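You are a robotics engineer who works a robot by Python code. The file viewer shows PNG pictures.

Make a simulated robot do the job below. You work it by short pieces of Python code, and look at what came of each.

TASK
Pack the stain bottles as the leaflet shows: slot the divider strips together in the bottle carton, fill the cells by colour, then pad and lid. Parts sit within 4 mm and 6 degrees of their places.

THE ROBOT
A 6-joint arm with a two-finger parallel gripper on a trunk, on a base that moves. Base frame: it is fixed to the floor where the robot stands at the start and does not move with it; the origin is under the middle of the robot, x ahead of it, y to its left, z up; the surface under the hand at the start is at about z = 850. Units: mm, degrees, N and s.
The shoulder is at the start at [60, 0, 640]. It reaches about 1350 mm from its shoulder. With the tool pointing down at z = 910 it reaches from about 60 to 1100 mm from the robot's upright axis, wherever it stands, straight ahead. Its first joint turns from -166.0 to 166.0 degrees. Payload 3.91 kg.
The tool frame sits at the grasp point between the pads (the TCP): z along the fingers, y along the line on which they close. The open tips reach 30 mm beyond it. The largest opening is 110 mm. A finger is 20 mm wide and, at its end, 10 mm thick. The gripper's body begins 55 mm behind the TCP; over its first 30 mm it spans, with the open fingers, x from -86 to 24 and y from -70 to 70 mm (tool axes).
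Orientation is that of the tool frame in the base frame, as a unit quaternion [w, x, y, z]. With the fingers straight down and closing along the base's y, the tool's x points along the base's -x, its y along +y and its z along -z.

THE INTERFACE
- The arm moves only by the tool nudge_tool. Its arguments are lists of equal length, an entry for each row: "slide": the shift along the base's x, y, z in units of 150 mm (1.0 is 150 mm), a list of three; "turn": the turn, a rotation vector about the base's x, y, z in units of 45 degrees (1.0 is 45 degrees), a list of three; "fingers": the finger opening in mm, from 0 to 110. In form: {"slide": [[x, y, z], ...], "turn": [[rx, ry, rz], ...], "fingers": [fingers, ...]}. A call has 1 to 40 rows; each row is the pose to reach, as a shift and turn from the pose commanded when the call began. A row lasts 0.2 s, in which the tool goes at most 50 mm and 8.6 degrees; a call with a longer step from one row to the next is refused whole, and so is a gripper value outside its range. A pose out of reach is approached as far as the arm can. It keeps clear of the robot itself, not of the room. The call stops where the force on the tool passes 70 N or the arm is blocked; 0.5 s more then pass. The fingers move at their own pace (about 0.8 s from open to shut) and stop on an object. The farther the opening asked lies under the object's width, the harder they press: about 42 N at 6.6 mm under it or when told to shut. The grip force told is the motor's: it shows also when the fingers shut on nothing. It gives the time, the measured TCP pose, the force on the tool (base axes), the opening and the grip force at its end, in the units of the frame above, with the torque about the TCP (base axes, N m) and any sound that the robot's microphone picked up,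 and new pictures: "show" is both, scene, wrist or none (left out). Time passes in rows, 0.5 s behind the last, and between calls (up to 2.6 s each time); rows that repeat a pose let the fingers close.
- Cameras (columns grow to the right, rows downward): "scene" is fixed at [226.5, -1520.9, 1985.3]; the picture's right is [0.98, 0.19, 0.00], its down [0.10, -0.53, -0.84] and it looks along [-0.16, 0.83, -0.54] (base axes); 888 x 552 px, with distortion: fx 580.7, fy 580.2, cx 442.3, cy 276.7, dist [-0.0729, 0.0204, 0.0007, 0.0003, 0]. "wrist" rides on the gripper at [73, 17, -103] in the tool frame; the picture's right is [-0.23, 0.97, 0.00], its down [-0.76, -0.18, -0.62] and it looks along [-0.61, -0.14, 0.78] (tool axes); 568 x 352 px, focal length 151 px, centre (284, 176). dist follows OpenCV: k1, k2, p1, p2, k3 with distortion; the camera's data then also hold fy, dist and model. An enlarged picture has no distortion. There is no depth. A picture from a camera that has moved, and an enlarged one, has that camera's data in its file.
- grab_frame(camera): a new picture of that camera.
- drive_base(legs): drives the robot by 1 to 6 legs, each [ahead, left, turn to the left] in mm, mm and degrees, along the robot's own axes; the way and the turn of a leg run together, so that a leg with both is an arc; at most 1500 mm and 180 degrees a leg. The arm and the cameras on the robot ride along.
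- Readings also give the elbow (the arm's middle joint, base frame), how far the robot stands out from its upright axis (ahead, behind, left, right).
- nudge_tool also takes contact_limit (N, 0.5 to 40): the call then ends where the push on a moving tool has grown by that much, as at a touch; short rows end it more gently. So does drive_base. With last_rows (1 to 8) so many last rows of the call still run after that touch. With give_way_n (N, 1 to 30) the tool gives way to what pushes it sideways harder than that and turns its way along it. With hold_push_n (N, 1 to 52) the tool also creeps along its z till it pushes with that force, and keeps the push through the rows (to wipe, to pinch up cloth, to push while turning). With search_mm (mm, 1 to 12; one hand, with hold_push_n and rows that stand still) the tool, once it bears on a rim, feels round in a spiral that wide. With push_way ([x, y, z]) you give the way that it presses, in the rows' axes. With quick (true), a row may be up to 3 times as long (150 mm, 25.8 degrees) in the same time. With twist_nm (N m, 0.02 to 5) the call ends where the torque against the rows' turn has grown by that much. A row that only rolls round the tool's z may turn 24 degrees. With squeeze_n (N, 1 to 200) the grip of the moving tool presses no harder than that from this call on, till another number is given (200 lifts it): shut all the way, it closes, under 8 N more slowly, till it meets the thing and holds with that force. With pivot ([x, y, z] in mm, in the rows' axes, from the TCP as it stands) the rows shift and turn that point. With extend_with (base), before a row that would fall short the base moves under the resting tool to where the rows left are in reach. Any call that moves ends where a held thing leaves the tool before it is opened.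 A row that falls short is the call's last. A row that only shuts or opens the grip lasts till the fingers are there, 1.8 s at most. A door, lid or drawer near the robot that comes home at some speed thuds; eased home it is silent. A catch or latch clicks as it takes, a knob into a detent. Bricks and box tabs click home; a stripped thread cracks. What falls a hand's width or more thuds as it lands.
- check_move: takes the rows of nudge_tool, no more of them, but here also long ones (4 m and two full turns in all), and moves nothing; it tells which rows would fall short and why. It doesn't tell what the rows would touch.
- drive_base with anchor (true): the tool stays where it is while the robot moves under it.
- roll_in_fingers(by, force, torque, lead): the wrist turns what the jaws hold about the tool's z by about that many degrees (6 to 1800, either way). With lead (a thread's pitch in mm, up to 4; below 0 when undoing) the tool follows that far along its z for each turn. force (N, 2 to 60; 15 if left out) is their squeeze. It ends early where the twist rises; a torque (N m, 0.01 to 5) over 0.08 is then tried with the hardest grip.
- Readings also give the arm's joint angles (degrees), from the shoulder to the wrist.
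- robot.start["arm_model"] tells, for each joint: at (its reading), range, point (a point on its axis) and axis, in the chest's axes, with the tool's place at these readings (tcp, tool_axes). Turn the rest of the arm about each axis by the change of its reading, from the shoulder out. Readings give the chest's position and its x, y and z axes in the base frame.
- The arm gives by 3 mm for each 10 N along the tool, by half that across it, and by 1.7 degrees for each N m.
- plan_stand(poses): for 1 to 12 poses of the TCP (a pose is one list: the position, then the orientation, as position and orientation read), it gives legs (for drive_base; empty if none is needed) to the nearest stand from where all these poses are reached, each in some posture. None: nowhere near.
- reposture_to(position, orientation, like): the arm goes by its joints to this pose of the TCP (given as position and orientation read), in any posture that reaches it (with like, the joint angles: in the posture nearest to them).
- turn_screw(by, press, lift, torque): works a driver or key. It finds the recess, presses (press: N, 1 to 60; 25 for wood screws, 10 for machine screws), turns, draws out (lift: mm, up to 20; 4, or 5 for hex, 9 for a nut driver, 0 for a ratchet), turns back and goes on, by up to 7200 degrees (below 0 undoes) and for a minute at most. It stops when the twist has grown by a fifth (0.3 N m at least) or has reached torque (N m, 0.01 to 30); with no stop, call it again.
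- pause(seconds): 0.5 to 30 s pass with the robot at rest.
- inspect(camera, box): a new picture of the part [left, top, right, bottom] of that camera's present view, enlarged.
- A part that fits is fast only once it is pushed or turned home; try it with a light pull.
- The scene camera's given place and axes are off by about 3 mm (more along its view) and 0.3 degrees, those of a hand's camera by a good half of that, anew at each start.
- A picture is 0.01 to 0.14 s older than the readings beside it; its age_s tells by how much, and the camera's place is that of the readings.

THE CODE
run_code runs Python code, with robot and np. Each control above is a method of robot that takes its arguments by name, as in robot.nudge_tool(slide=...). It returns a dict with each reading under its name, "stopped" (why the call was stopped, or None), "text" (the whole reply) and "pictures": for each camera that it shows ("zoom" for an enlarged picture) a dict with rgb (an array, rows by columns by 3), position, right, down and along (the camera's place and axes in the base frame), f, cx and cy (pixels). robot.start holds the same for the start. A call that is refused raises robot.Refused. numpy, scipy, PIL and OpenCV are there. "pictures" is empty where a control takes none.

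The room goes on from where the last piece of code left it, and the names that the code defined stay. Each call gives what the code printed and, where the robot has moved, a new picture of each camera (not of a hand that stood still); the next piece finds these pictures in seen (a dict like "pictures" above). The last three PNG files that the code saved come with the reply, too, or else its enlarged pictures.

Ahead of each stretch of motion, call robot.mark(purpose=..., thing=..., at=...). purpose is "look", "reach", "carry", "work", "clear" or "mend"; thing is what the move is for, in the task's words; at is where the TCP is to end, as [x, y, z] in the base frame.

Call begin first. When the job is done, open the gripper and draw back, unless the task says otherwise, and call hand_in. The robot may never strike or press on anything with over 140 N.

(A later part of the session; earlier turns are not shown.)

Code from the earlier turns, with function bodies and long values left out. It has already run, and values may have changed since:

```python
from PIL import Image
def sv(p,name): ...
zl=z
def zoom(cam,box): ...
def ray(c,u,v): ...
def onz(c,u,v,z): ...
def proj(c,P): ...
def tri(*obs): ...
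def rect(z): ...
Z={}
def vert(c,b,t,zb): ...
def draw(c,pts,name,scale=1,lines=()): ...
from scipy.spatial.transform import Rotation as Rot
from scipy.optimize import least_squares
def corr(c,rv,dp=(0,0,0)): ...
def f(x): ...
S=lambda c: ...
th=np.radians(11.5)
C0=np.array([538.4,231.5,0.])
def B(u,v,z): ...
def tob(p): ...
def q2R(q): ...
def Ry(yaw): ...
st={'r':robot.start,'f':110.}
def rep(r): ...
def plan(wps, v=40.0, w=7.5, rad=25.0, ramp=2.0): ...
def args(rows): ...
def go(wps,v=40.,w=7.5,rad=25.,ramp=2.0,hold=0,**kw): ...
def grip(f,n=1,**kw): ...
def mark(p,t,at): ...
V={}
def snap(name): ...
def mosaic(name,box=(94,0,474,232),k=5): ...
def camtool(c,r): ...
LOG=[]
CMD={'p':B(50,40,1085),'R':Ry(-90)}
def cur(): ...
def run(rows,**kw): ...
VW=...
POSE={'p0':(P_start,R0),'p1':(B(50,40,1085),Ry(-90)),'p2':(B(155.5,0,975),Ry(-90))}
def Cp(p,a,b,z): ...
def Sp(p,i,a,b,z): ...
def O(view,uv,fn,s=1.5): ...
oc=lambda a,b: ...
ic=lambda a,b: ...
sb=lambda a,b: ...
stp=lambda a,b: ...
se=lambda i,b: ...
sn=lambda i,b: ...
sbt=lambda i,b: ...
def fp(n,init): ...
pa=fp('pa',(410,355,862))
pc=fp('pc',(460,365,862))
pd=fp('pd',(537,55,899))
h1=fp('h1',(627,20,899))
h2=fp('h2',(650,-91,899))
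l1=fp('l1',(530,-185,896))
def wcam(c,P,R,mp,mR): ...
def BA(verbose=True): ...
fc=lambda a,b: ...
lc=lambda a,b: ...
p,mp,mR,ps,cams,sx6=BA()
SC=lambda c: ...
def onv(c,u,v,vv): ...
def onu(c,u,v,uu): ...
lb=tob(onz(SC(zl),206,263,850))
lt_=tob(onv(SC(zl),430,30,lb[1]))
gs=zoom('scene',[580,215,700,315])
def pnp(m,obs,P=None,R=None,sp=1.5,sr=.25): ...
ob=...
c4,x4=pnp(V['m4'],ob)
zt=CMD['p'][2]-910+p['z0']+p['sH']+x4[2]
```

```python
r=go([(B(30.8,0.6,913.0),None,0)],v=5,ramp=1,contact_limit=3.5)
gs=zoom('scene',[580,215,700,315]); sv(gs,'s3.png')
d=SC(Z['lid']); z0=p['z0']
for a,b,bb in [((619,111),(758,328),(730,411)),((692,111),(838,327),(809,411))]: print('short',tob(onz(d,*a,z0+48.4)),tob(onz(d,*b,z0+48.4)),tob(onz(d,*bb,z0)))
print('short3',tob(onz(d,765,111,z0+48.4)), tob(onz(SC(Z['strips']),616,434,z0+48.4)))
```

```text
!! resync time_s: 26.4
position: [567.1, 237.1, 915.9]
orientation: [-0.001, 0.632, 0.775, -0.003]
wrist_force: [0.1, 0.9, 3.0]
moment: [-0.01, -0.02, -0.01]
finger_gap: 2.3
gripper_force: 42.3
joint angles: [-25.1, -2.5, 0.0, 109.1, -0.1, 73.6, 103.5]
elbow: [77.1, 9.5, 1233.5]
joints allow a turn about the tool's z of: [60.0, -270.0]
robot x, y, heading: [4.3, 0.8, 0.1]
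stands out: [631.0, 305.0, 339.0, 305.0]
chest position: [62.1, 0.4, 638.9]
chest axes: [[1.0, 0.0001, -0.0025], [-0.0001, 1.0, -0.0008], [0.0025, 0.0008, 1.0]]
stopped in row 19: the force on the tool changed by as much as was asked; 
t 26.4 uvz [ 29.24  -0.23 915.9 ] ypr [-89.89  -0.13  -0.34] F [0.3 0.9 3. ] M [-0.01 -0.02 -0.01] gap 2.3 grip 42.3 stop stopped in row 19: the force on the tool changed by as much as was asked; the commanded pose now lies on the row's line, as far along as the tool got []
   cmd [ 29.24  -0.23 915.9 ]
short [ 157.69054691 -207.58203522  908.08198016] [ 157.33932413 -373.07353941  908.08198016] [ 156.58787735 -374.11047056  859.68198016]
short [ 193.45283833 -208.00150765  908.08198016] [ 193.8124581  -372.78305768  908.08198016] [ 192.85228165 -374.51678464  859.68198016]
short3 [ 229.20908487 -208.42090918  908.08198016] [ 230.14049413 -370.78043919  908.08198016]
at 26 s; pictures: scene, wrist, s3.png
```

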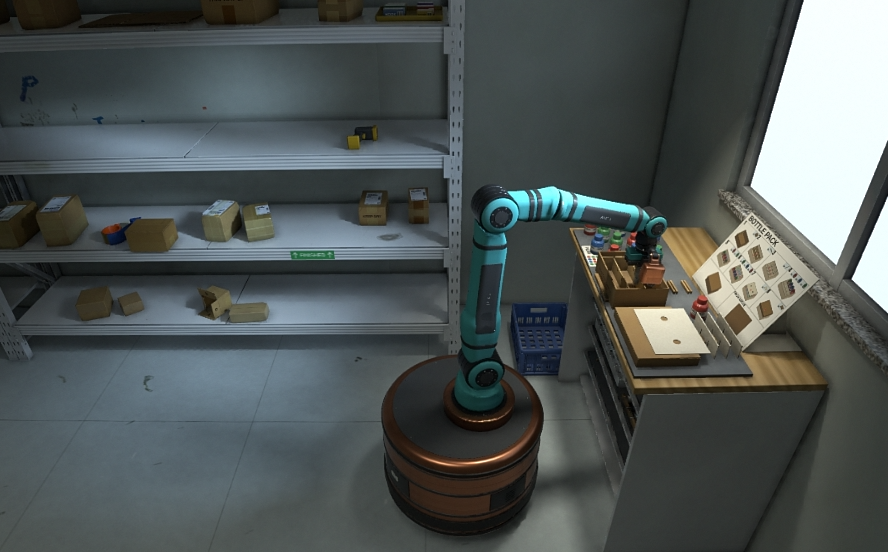

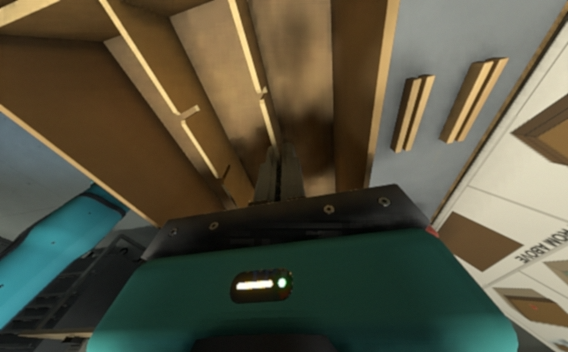

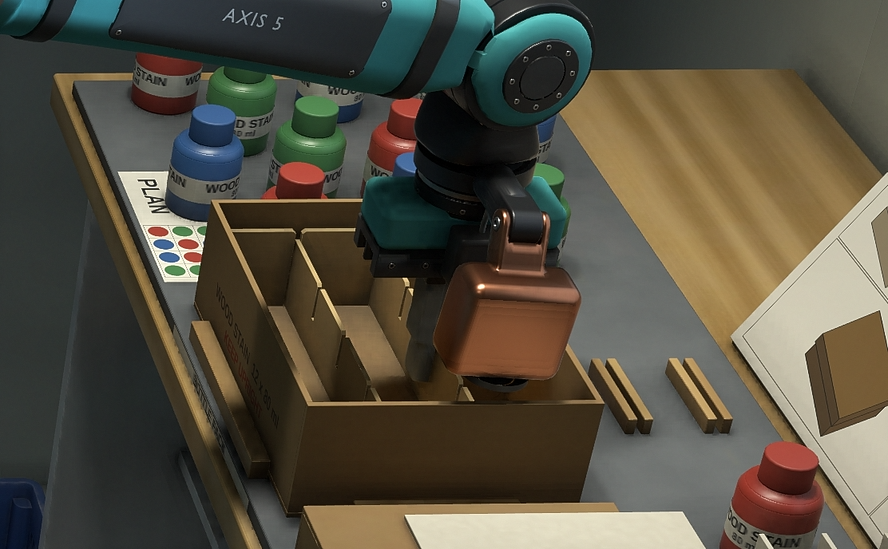

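```python
OFF=Rot.from_euler('z',th).apply([-1.8,-0.7,1.5])
CMD['p']=B(30.8,0.6,914.0)
def run(rows,**kw):
    r=robot.nudge_tool(**args(rows),**kw); st['r']=r
    if r['stopped'] is None and 'hold_push_n' not in kw and 'give_way_n' not in kw:
        CMD['p']=CMD['p']+rows[-1,:3]; CMD['R']=Rot.from_rotvec(np.radians(rows[-1,3:6]))*CMD['R']; st['f']=float(rows[-1,6])
    else:
        q=np.array(r['position'],float)-OFF-CMD['p']
        rr=np.vstack([np.r_[np.zeros(6),st['f']],rows]); t=np.linspace(0,len(rr)-1,2000); D=np.stack([np.interp(t,np.arange(len(rr)),rr[:,j]) for j in range(7)],1)
        i=np.argmin(np.linalg.norm(D[:,:3]-q,axis=1))
        if r['stopped'] and 'on the row' in r['stopped'] and 'hold_push_n' not in kw and 'give_way_n' not in kw: CMD['p']=CMD['p']+D[i,:3]
        else: print('!! resync to reading'); CMD['p']=CMD['p']+q
        CMD['R']=Rot.from_rotvec(np.radians(D[i,3:6]))*CMD['R']; st['f']=float(D[i,6])
    LOG.append((CMD['p'].copy(),CMD['R'],r)); rep(r); print('   cmd',tob(CMD['p']).round(2))
    for l in r['text'].split('\n'):
        if any(s in l for s in ('heard','sound','click','thud','short')): print('   >>',l)
    return r
mark('clear','second long divider strip',B(30.8,0.6,990))
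r=grip(18)
mark('reach','first cross divider strip',B(157.4,-290.4,910))
r=go([(B(30.8,0.6,1000),None,18),(B(157.4,-290.4,1000),None,18),(B(157.4,-290.4,985),None,18)],rad=28,v=42)
m=mosaic('m5',(90,0,400,225),4.6); POSE['p5']=(CMD['p'].copy(),CMD['R'])
gs=zoom('scene',[580,215,700,315]); sv(gs,'s3.png')
```

```text
t 27.0 uvz [ 29.3    0.06 915.4 ] ypr [-89.89  -0.22  -0.27] F [-0.4 -0.2  0.5] M [ 0.01 -0.   -0.01] gap 18.4 grip 0.1 stop None []
   cmd [ 30.8   0.6 914. ]
t 30.4 uvz [ 158.04 -293.6   987.6 ] ypr [-89.89  -0.02   0.16] F [-0.1 -0.4 -0.4] M [0.04 0.04 0.02] gap 18.4 grip 0.0 stop None []
   cmd [ 157.4 -290.4  985. ]
at 30 s; pictures: scene, wrist, m5.png, s3.png
```

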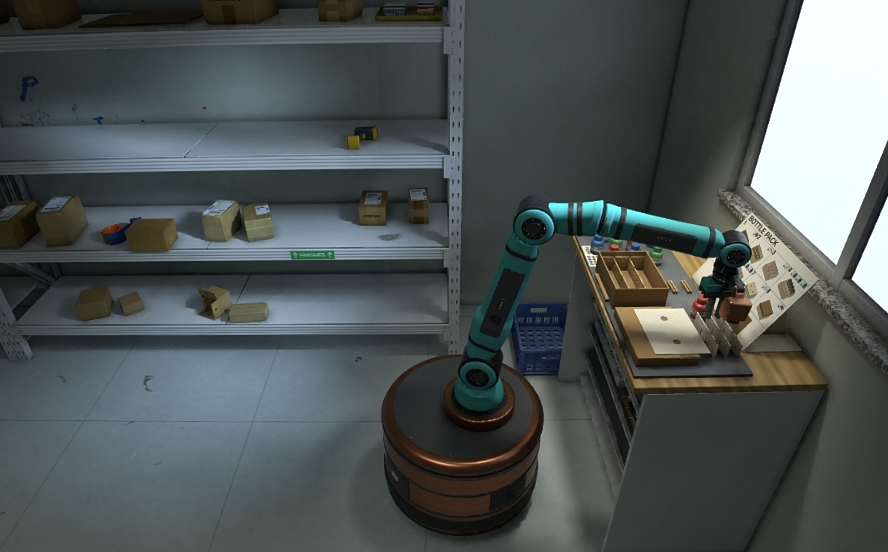

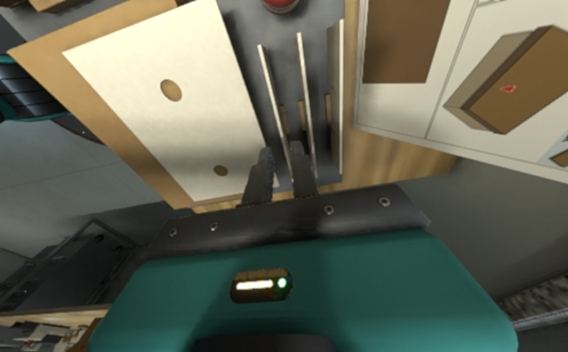

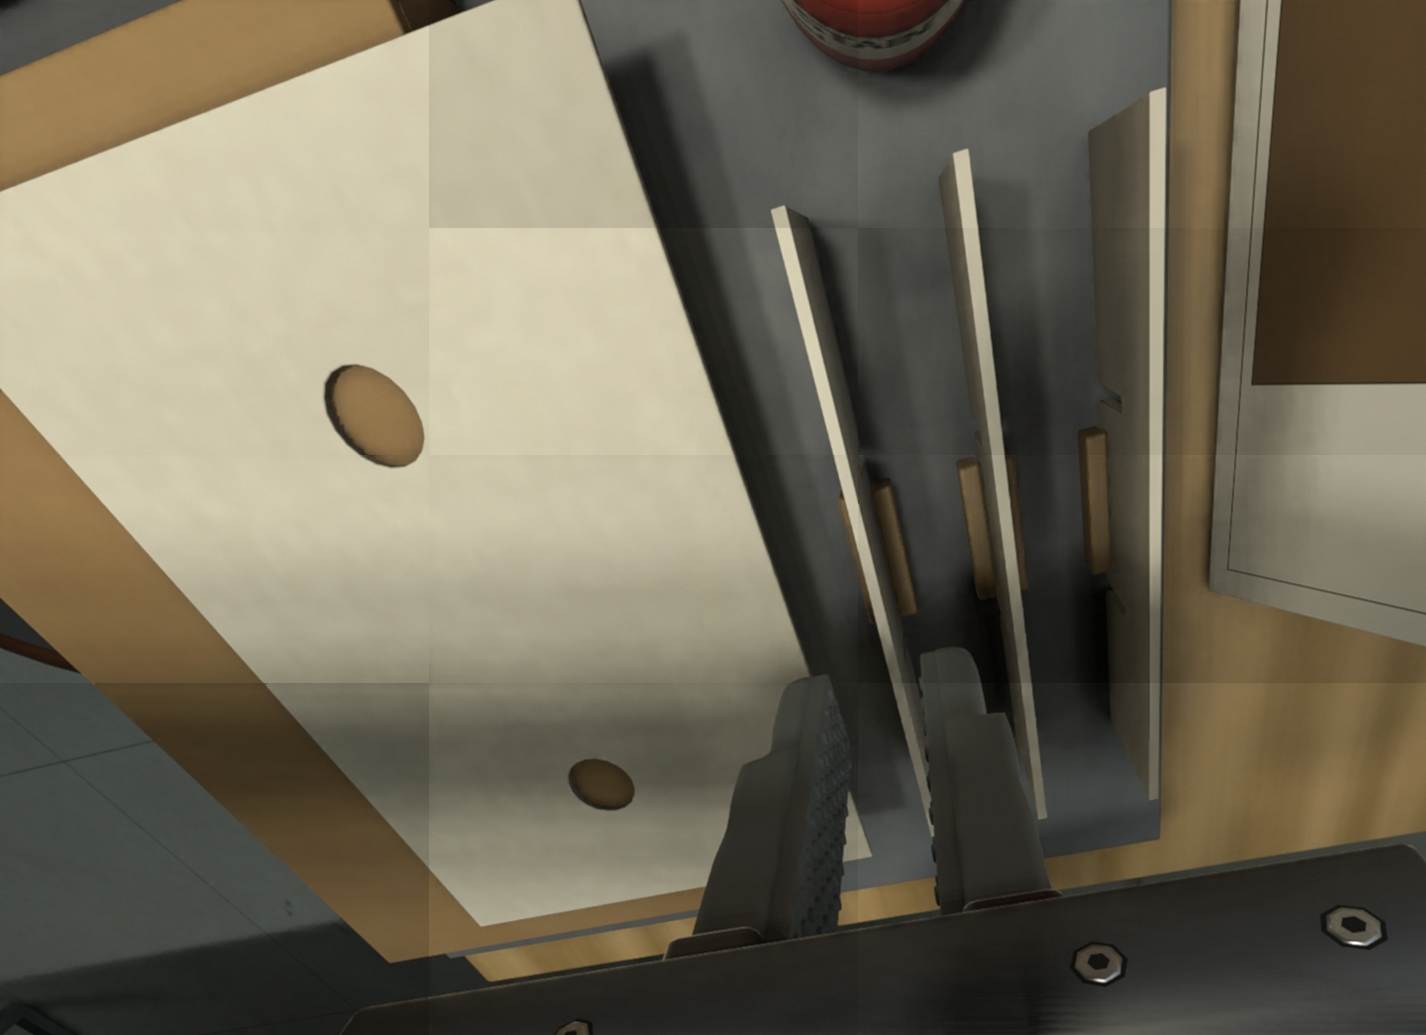

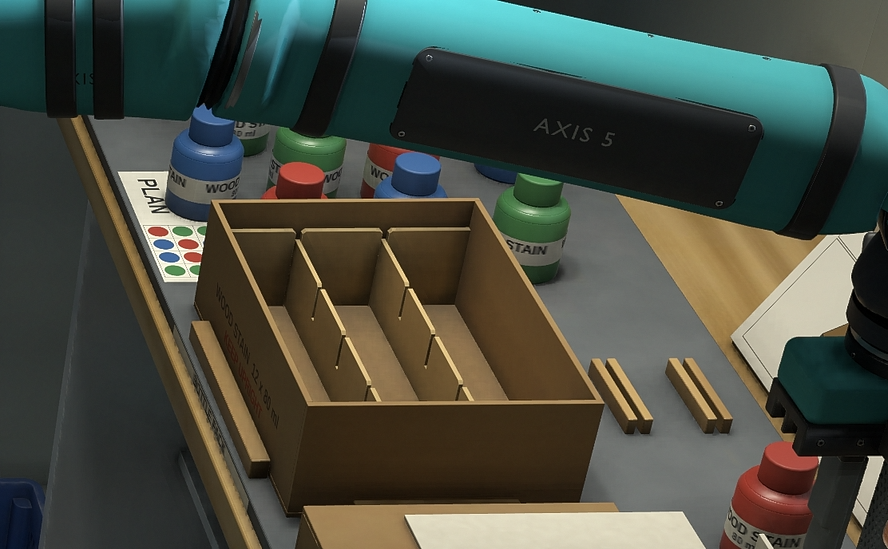

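```python
m=mosaic('m5b',(0,0,230,130),5)
c5=wcam(V['m5'],*POSE['p5'],mp,mR)
for n,uv in dict(s1=(778.5,208.5),s2a=(961,151),s2b=(1042,818),s3a=(1158,90),s3b=(1154,799)).items(): print(n,tob(onz(c5,*uv,908.1)).round(2))
print('bot',tob(onz(c5,1089,133,859.7)))
d=SC(Z['lid'])
for n,a,b in [('s1',(778.5,208.5),(619,111)),('s2a',(961,151),(692,111)),('s2b',(1042,818),(838,327)),('s3a',(1158,90),(765,111)),('pad--',(481,926),(345,377)),('pad+-',(872,856),(706,374)),('lid--',(391,963),(229,405)),('h1',(374,415),(400,151)),('h2',(601,784),(483,299))]:
    q,e=tri((c5,*a),(d,*b)); print(n,tob(q).round(1),e)
for uv in [(324,395),(424,437),(352,364),(400,467)]: print(tob(onz(c5,*uv,894.5)).round(1))
```

```text
s1 [ 156.31 -205.55  908.1 ]
s2a [ 192.1  -205.46  908.1 ]
s2b [ 191.71 -369.88  908.1 ]
s3a [ 227.89 -205.51  908.1 ]
s3b [ 227.73 -370.17  908.1 ]
bot [ 226.40820268 -205.75493634  859.7       ]
s1 [ 157.2 -206.2  907.6] [1.1, 1.1]
s2a [ 193.3 -206.   906.9] [1.2, 1.2]
s2b [ 193.1 -371.6  907. ] [1.4, 1.4]
s3a [ 229.6 -205.8  906.2] [1.1, 1.1]
pad-- [ -32.8 -387.3  893.9] [1.0, 1.0]
pad+- [ 130.5 -387.1  893.3] [1.2, 1.2]
lid-- [ -88.6 -402.2  890.5] [0.5, 0.5]
h1 [  48.1 -219.3  894.3] [1.0, 1.0]
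h2 [  48.5 -333.1  894. ] [1.1, 1.1]
[  38.5 -212.3  894.5]
[  56.  -225.5  894.5]
[  49.4 -208.4  894.5]
[  45.9 -230.1  894.5]
at 30 s; pictures: m5b.png
```

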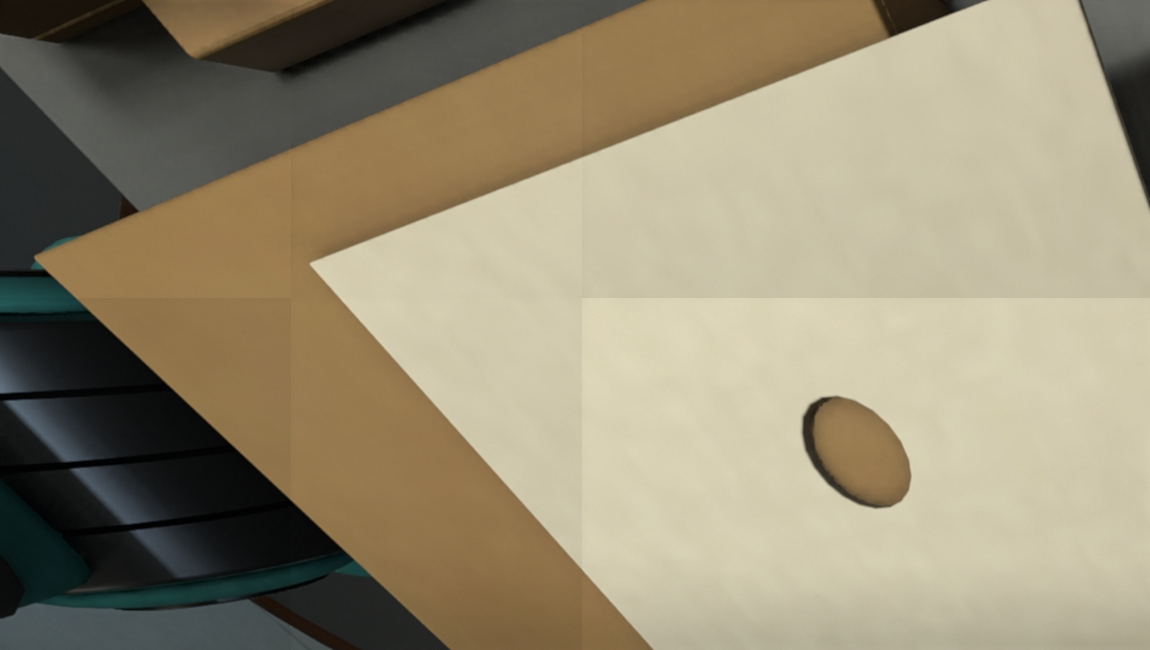

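```python
r=go([(B(156.3,-287.8,975),None,18),(B(156.3,-287.8,910),None,18)],v=30,rad=5)
r=grip(0)
mark('carry','first cross divider strip',B(2,57.3,914))
r=go([(B(156.3,-287.8,1020),None,0),(B(2,57.3,1020),Ry(0),0),(B(2,57.3,998),None,0)],rad=25,v=42)
m=mosaic('m6',(110,0,430,216),4.5); POSE['p6']=(CMD['p'].copy(),CMD['R'])
gs=zoom('scene',[580,215,700,315]); sv(gs,'s3.png')
```

```text
t 31.9 uvz [ 154.49 -288.49  912.2 ] ypr [-89.89  -0.02   0.16] F [-0.9 -0.1 -0.5] M [-0.01  0.02  0.02] gap 18.4 grip 0.0 stop None []
   cmd [ 156.3 -287.8  910. ]
t 32.6 uvz [ 154.37 -288.57  911.  ] ypr [-89.89  -0.02   0.16] F [ 1.2 -0.1  0.1] M [-0.02 -0.07 -0.05] gap 2.3 grip 41.6 stop None []
   cmd [ 156.3 -287.8  910. ]
t 37.2 uvz [ -0.06  57.36 999.4 ] ypr [-0.02  0.1   0.13] F [-0.3  0.7 -0.8] M [-0.01 -0.01  0.02] gap 2.3 grip 42.3 stop None []
   cmd [  2.   57.3 998. ]
at 37 s; pictures: scene, wrist, m6.png, s3.png
```

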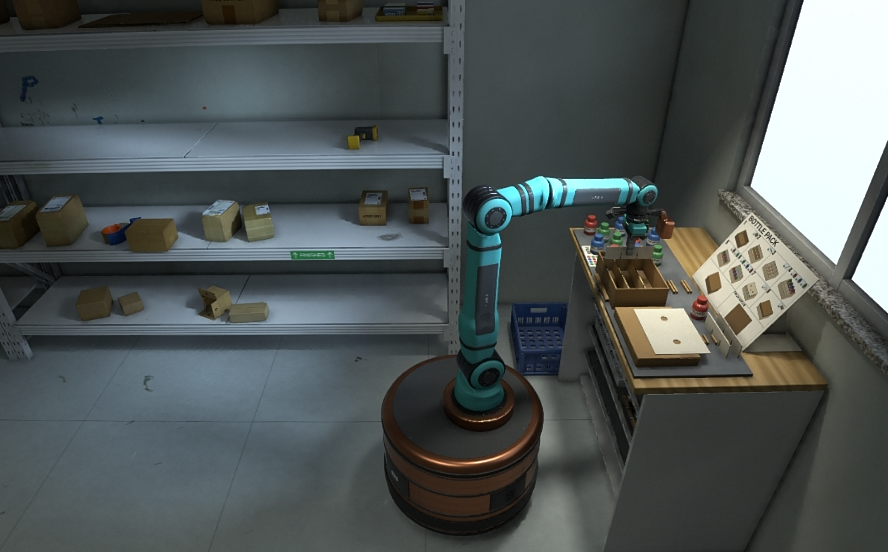

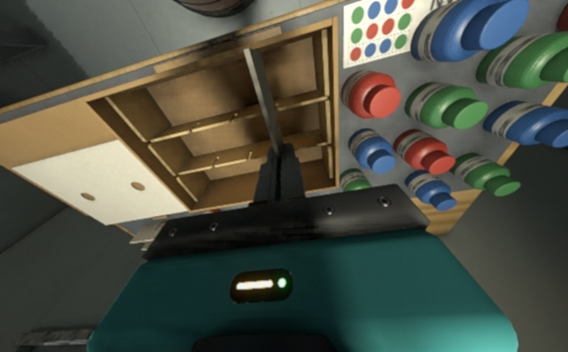

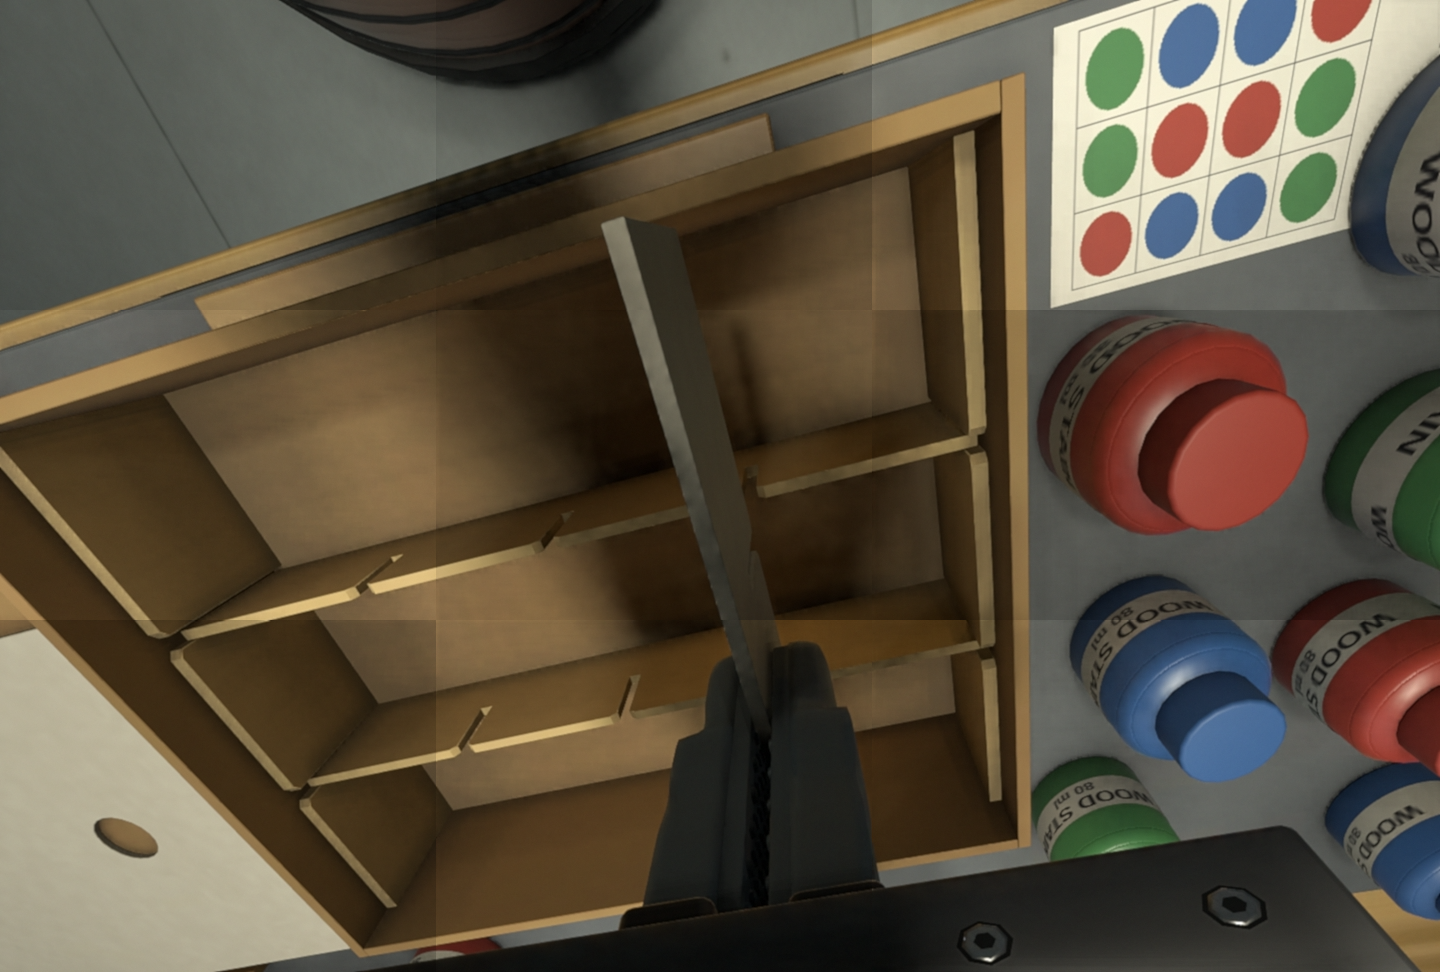

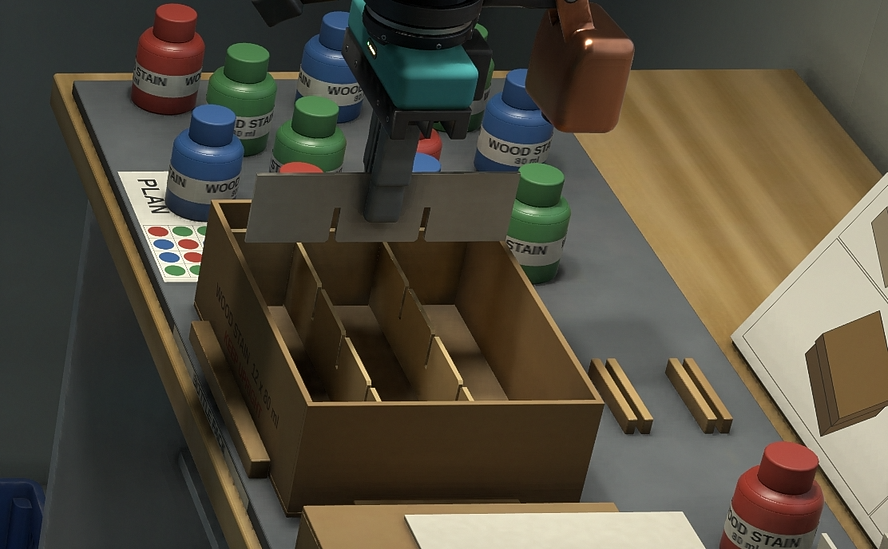

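```python
m=mosaic('m6b',(320,0,568,225),5)
VW['m6']=(V['m6'],'p6'); 
for uv,fn in [((1024,73),oc(-1,1)),((1000,112),ic(-1,1)),((1031,847),oc(1,1)),((1018,839),ic(1,1)),((360,957),oc(1,-1)),((365,947),ic(1,-1)),((908,168),fc(-1,1)),((164,396),fc(-1,-1)),((453,809),fc(1,-1)),((955,715),fc(1,1)),((954,137),lc(-1,1)),((991,801),lc(1,1)),((397,903),lc(1,-1)),((1054,28),pa),((1051,307),pc),((126,837),h1)]: O('m6',uv,fn)
VW['m5']=(V['m5'],'p5'); VW['m5b']=(V['m5b'],'p5')
O('m5',(374,415),h1);O('m5',(601,784),h2);O('m5',(391,963),l1);O('m5b',(310,263),pd)
p,mp,mR,ps,cams,sx6=BA()
c6=cams['m6']; zt=ps['p6'][0][2]-910+p['z0']+p['sH']
for uv in [(601,223),(625,217),(745,655)]: print('top',uv,tob(onz(c6,*uv,zt)).round(2))
print('bot',tob(onz(c6,679,236,zt-48.4)).round(2),tob(onz(c6,780,645,zt-48.4)).round(2))
for uv in [(363,589),(541,548),(752,493),(464,750),(625,714)]: print('notch',tob(onz(c6,*uv,p['z0']+p['fl']+47.4)).round(2))
for uv in [(245,241),(507,240),(333,240),(419,240)]: print('scene',tob(onv(SC(gs),*uv,56)).round(2))
```

```text
{'cu': np.float64(2.53), 'cv': np.float64(0.47), 'cyaw': np.float64(0.07), 'z0': np.float64(860.57), 'cW': np.float64(87.45), 'cL': np.float64(119.41), 'cH': np.float64(80.01), 't': np.float64(3.92), 'lt': np.float64(3.62), 'lh': np.float64(60.03), 'pitch': np.float64(56.34), 'fl': np.float64(4.02), 's1u': np.float64(157.33), 's1v': np.float64(0.6), 's1y': np.float64(0.09), 's2u': np.float64(207.19), 's2v': np.float64(0.47), 's2y': np.float64(0.07), 'sL': np.float64(114.76), 'sH': np.float64(48.22), 'sp': np.float64(56.73), 'fx': np.float64(9.34), 'fz': np.float64(29.62), 'pax': np.float64(412.22), 'pay': np.float64(358.65), 'paz': np.float64(859.01), 'pbx': np.float64(382.23), 'pby': np.float64(505.8), 'pbz': np.float64(858.59), 'pcx': np.float64(466.74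), 'pcy': np.float64(369.89), 'pcz': np.float64(858.48), 'pdx': np.float64(538.95), 'pdy': np.float64(60.35), 'pdz': np.float64(895.21), 'h1x': np.float64(629.44), 'h1y': np.float64(25.65), 'h1z': np.float64(895.57), 'h2x': np.float64(652.94), 'h2y': np.float64(-85.05), 'h2z': np.float64(895.23), 'l1x': np.float64(532.87), 'l1y': np.float64(-179.59), 'l1z': np.float64(891.27)}
mount [-0.66  0.91  2.07 -0.27  0.13 -0.17] scene [ 0.72  4.56 -5.71 -0.16  0.05  0.01]
[[ 0.74 -0.23 -0.32  0.   -0.03  0.01]
 [ 0.01 -0.3   0.24  0.01 -0.01 -0.  ]
 [-0.16  0.26 -0.    0.   -0.02  0.03]
 [-0.06  0.5  -0.02 -0.03  0.05 -0.01]
 [ 0.27 -0.79 -0.02 -0.03 -0.02  0.01]
 [-0.94  0.36  0.18  0.02  0.14 -0.01]]
m2 [167. 243.] [ 1.6 -0.2]
sc [273. 368.] [2.3 0.8]
wa [ 47. 241.] [-1.8 -0. ]
wa [477. 316.] [ 0.1 -2.3]
m1 [ 662. 1107.] [-0.4  1.8]
wc [364. 153.] [ 2.1 -1.6]
m3 [315. 160.] [-1.6  0.5]
m6 [453. 809.] [-0.4  1.6]
m1 (849, 781) [-2.2  0.4]
top (601, 223) [-78.63  56.36 996.96]
top (625, 217) [-78.51  59.25 996.96]
top (745, 655) [-21.95  58.45 996.96]
bot [-77.66  59.61 948.56] [  0.58  59.21 948.56]
notch [-25.53 -55.88 911.99]
notch [-24.84  -1.82 911.99]
notch [-25.63  57.86 911.99]
notch [ 31.2  -56.07 911.99]
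notch [ 30.16   1.26 911.99]
scene [-80.73  56.   948.01]
scene [ 86.17  56.   947.74]
scene [-24.78  56.   948.41]
scene [ 30.04  56.   948.08]
at 37 s; pictures: m6b.png
```

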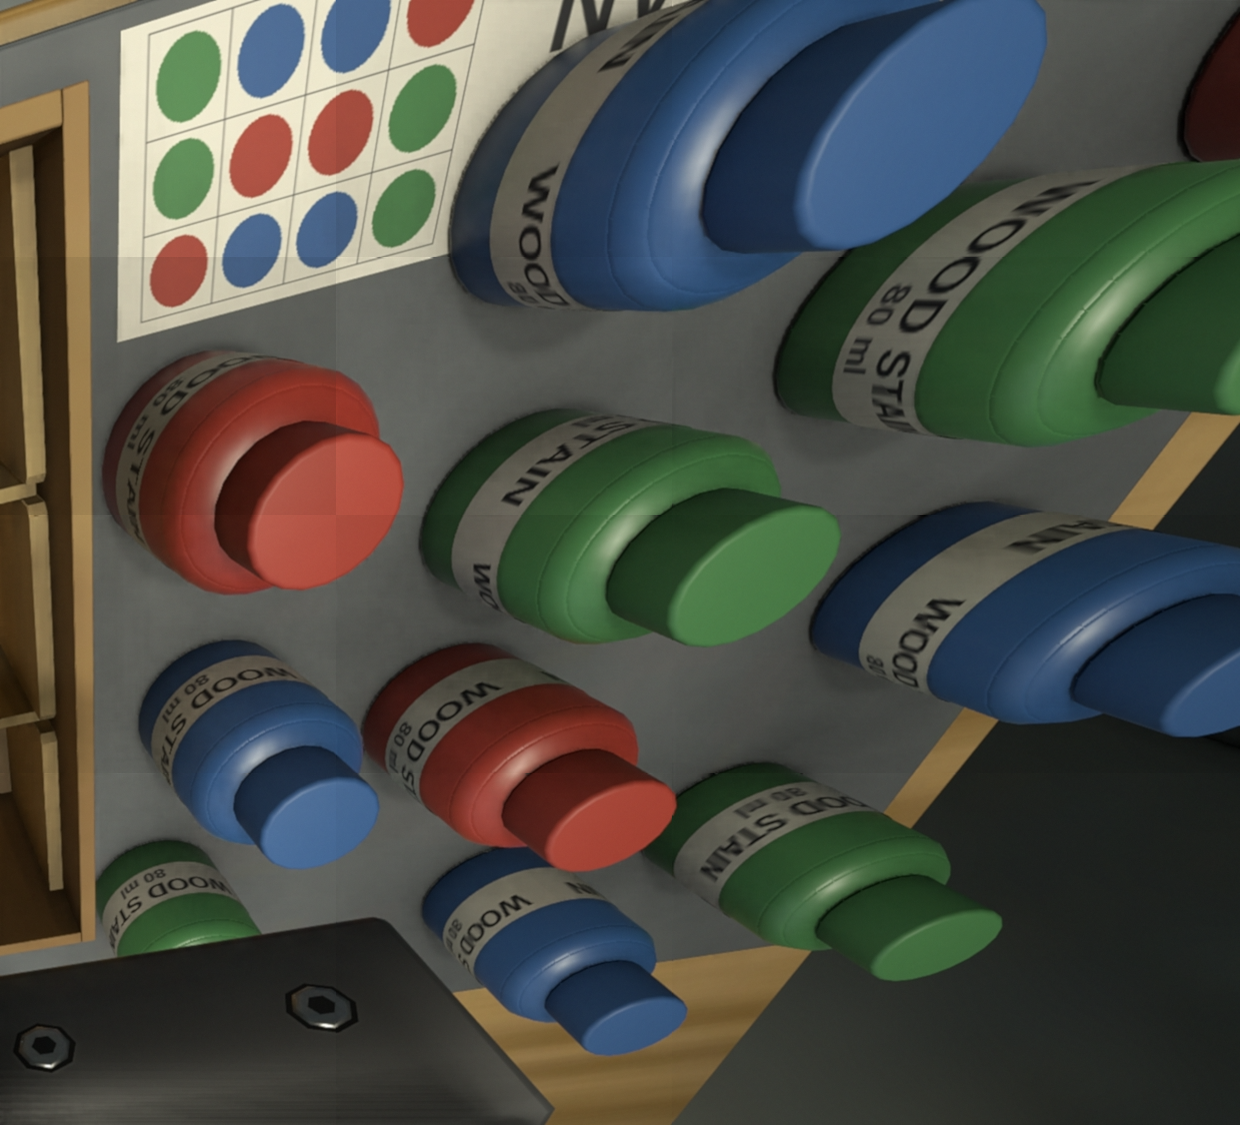

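```python
r=go([(B(1.3,57.2,993),None,0),(B(1.3,57.2,912.5),None,0)],v=5,rad=2,ramp=1,contact_limit=4)
gs=zoom('scene',[580,215,700,315]); sv(gs,'s3.png')
m=mosaic('m7',(110,0,430,216),3)
```

```text
t 38.6 uvz [  0.05  56.93 993.9 ] ypr [-0.02  0.1   0.13] F [-0.1 -0.5 -0.6] M [-0.06  0.01  0.01] gap 2.3 grip 42.1 stop stopped in row 4: the force on the tool changed by as much as was asked; the commanded pose now lies on the row's line, as far along as the tool got []
   cmd [  1.42  57.22 992.42]
at 39 s; pictures: scene, wrist, s3.png, m7.png
```

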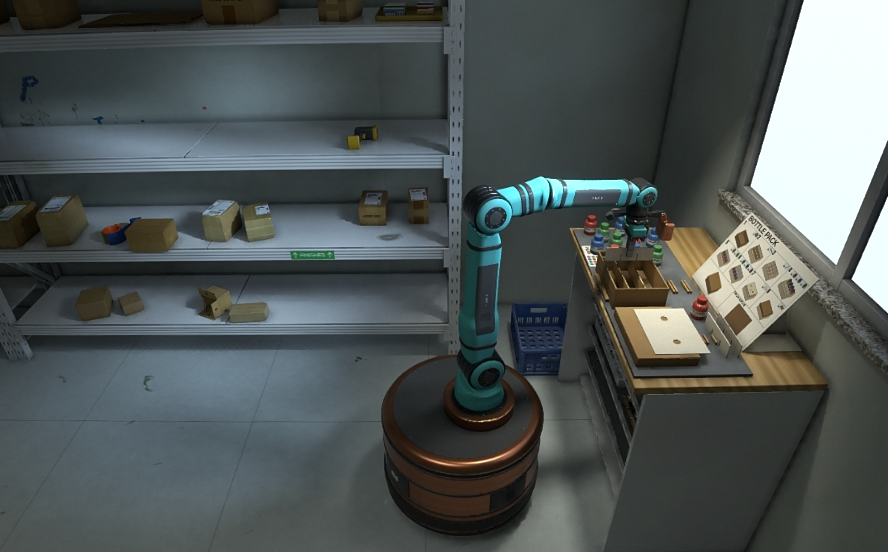

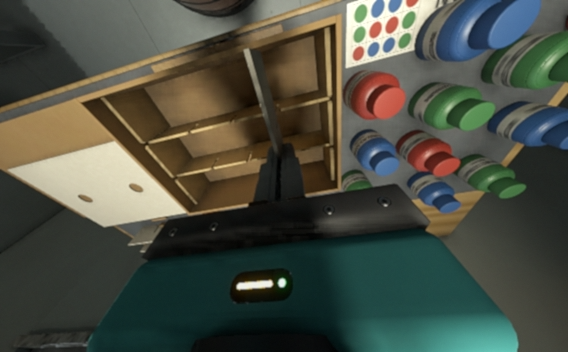

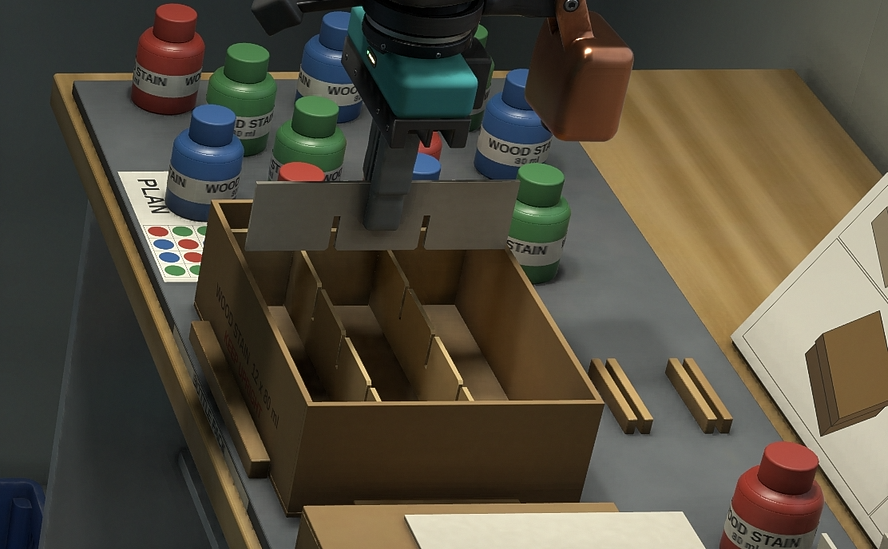

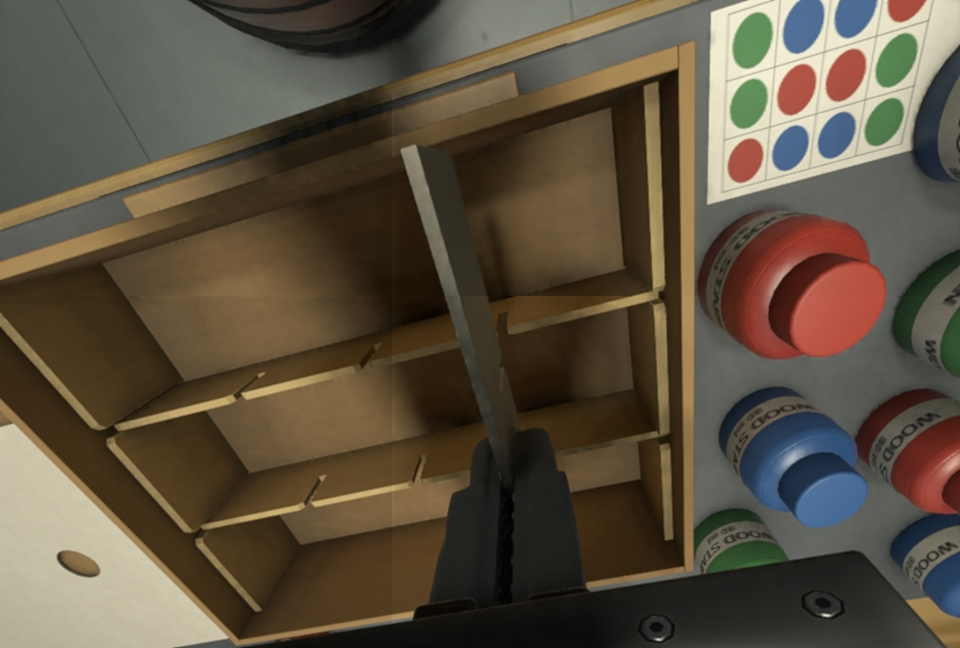

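```python
z=zoom('scene',[590,235,680,290]); zs=SC(z)
im=np.asarray(z['rgb']).astype(np.uint8); print(z['f'])
Image.fromarray(im).resize((1776,1098),Image.BICUBIC).save('s4.png')
zw=zoom('wrist',[215,30,295,80]); Image.fromarray(np.asarray(zw['rgb']).astype(np.uint8)).resize((1136,704),Image.BICUBIC).point(lambda x:min(255,x*1.8)).save('w4.png')
```

```text
5592.9
at 39 s; pictures: s4.png, w4.png
```

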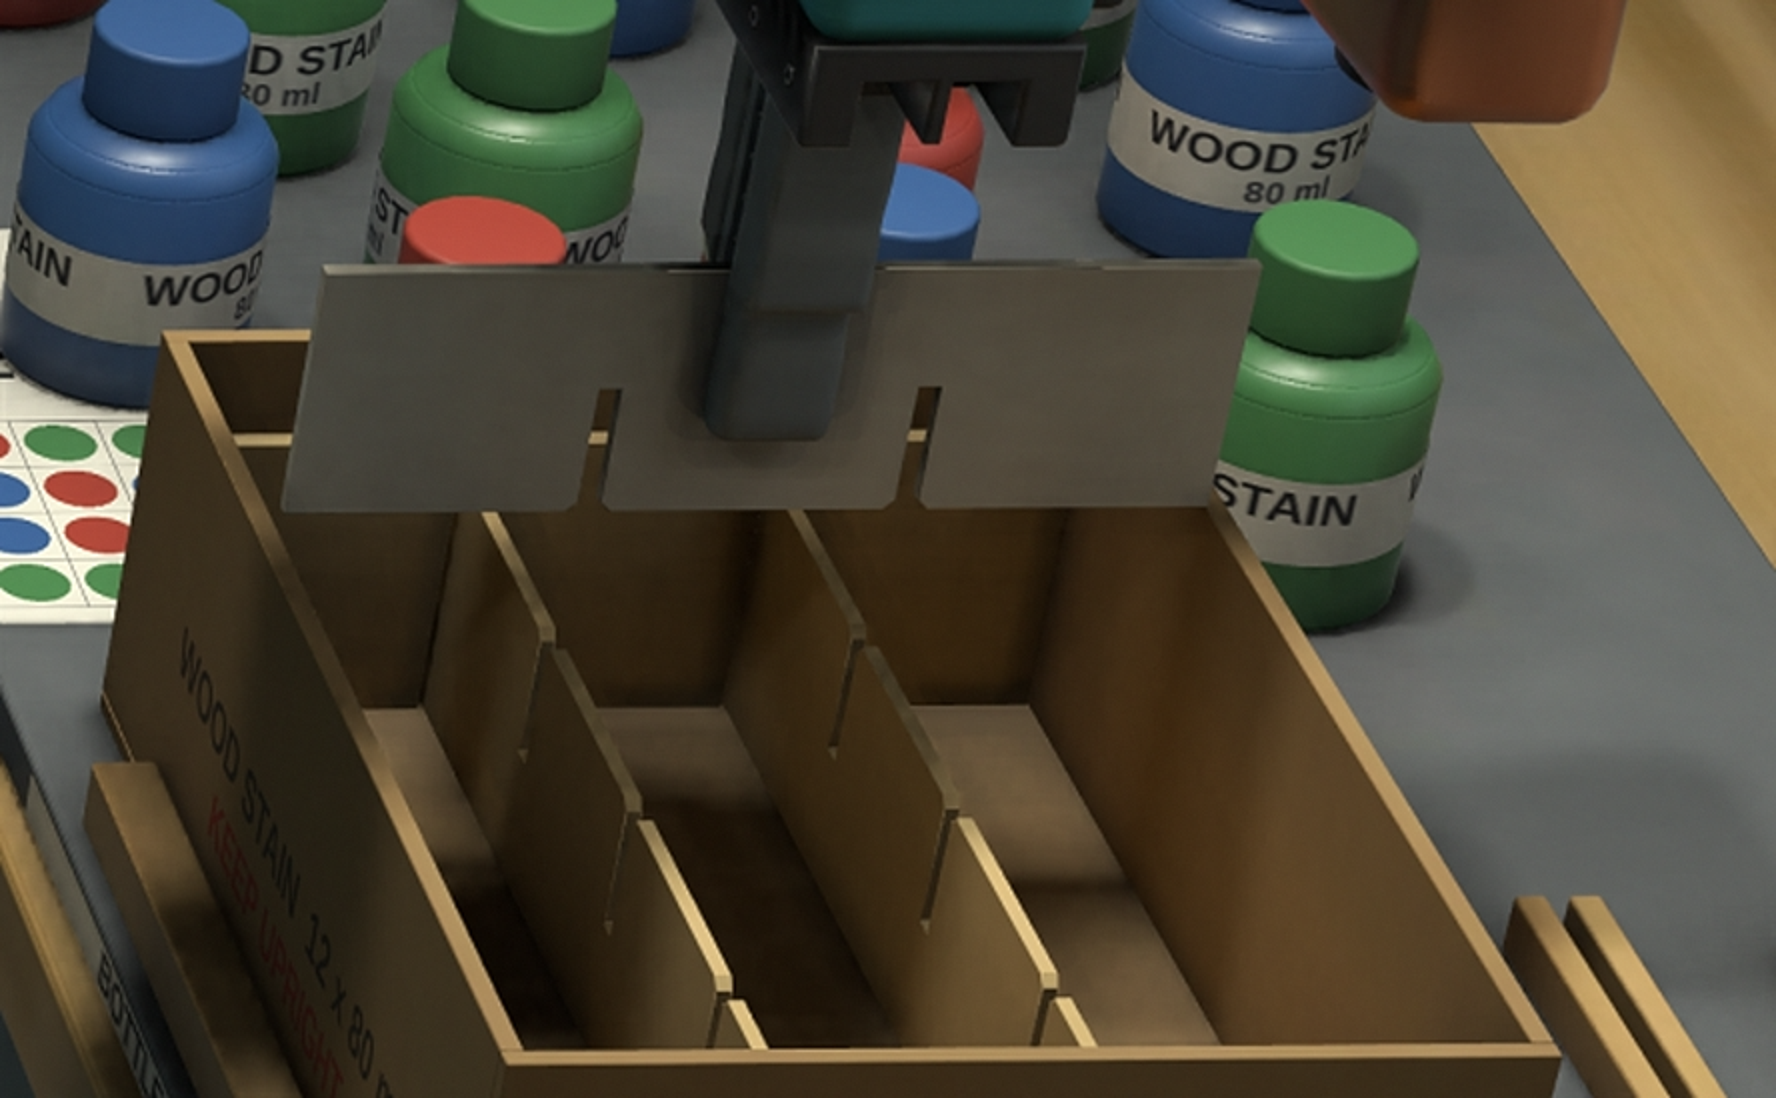

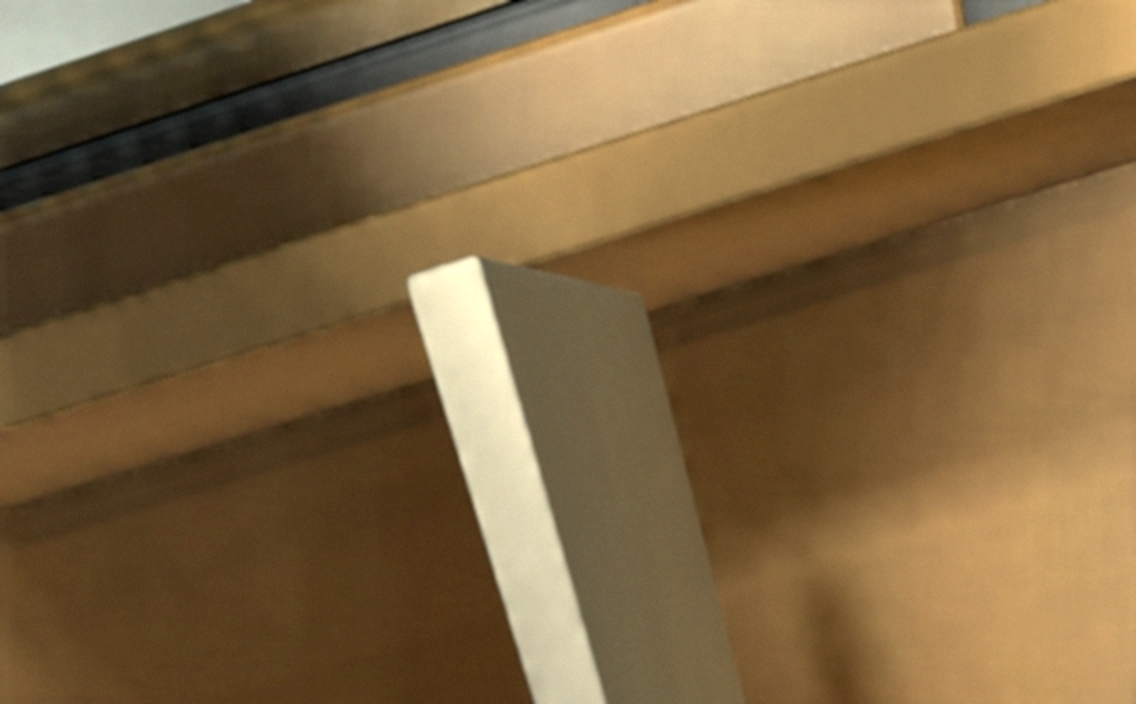

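```python
r=go([(B(-0.5,57.2,992.6),None,0),(B(-0.5,57.2,912.5),None,0)],v=5,rad=1,ramp=2,contact_limit=4)
gs=zoom('scene',[580,215,700,315]); sv(gs,'s3.png')
m=mosaic('m7',(110,0,430,216),3)
```

```text
t 42.1 uvz [ -2.5   55.92 937.4 ] ypr [-0.02 -0.02  0.23] F [0.7 0.9 1. ] M [-0.02 -0.04  0.  ] gap 2.3 grip 42.4 stop stopped in row 15: the force on the tool changed by as much as was asked; the commanded pose now lies on the row's line, as far along as the tool got []
   cmd [ -0.5  57.2 935.9]
at 42 s; pictures: scene, wrist, s3.png, m7.png
```

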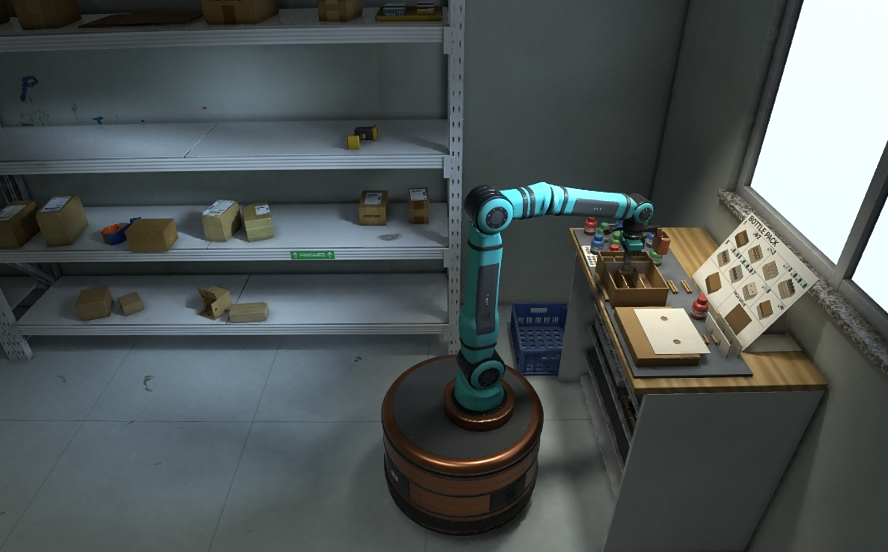

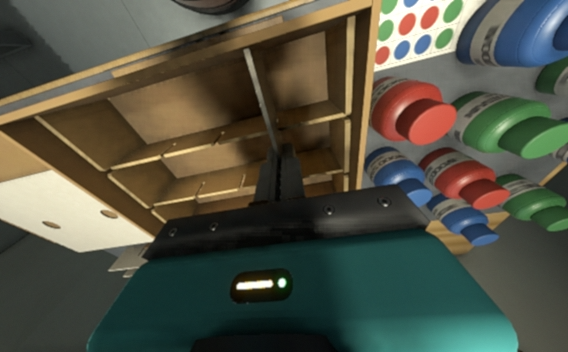

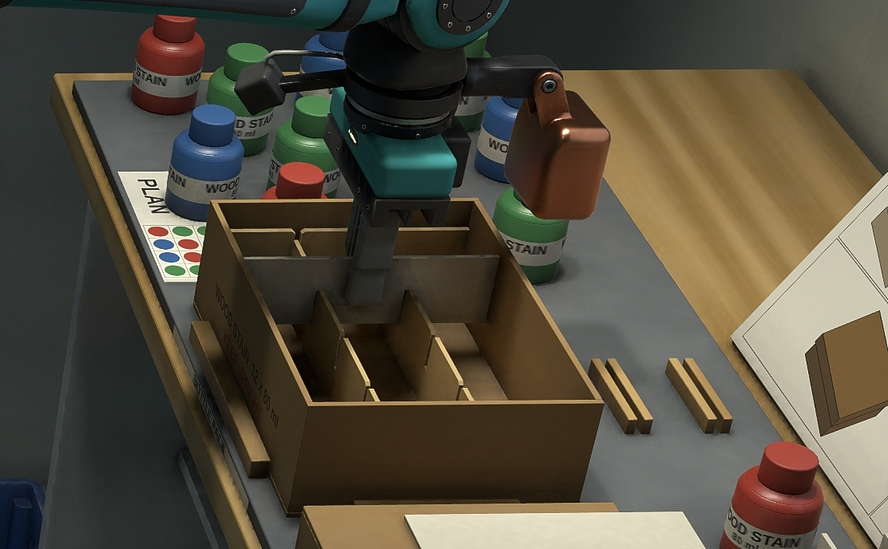

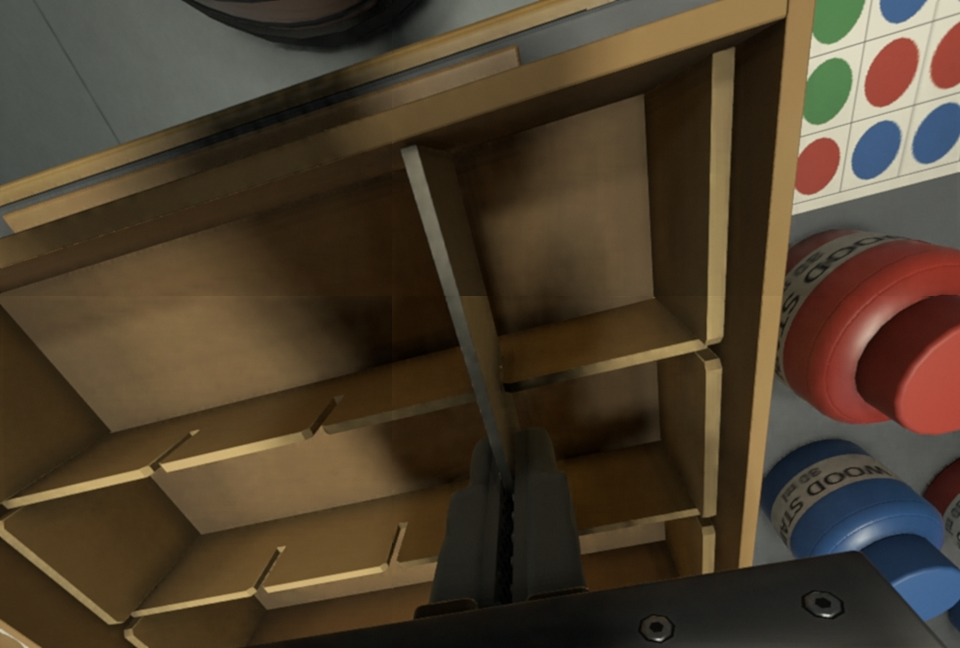

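```python
z=zoom('scene',[590,245,680,300]); zs=SC(z)
Image.fromarray(np.asarray(z['rgb']).astype(np.uint8)).resize((1776,1098),Image.BICUBIC).point(lambda x:min(255,x*1.6)).save('s4.png')
zw=zoom('wrist',[230,95,310,145]); Image.fromarray(np.asarray(zw['rgb']).astype(np.uint8)).resize((1136,704),Image.BICUBIC).point(lambda x:min(255,x*1.8)).save('w4.png')
zw=zoom('wrist',[215,30,295,80]); Image.fromarray(np.asarray(zw['rgb']).astype(np.uint8)).resize((1136,704),Image.BICUBIC).point(lambda x:min(255,x*1.8)).save('w5.png')
```

```text
at 42 s; pictures: s4.png, w4.png, w5.png
```

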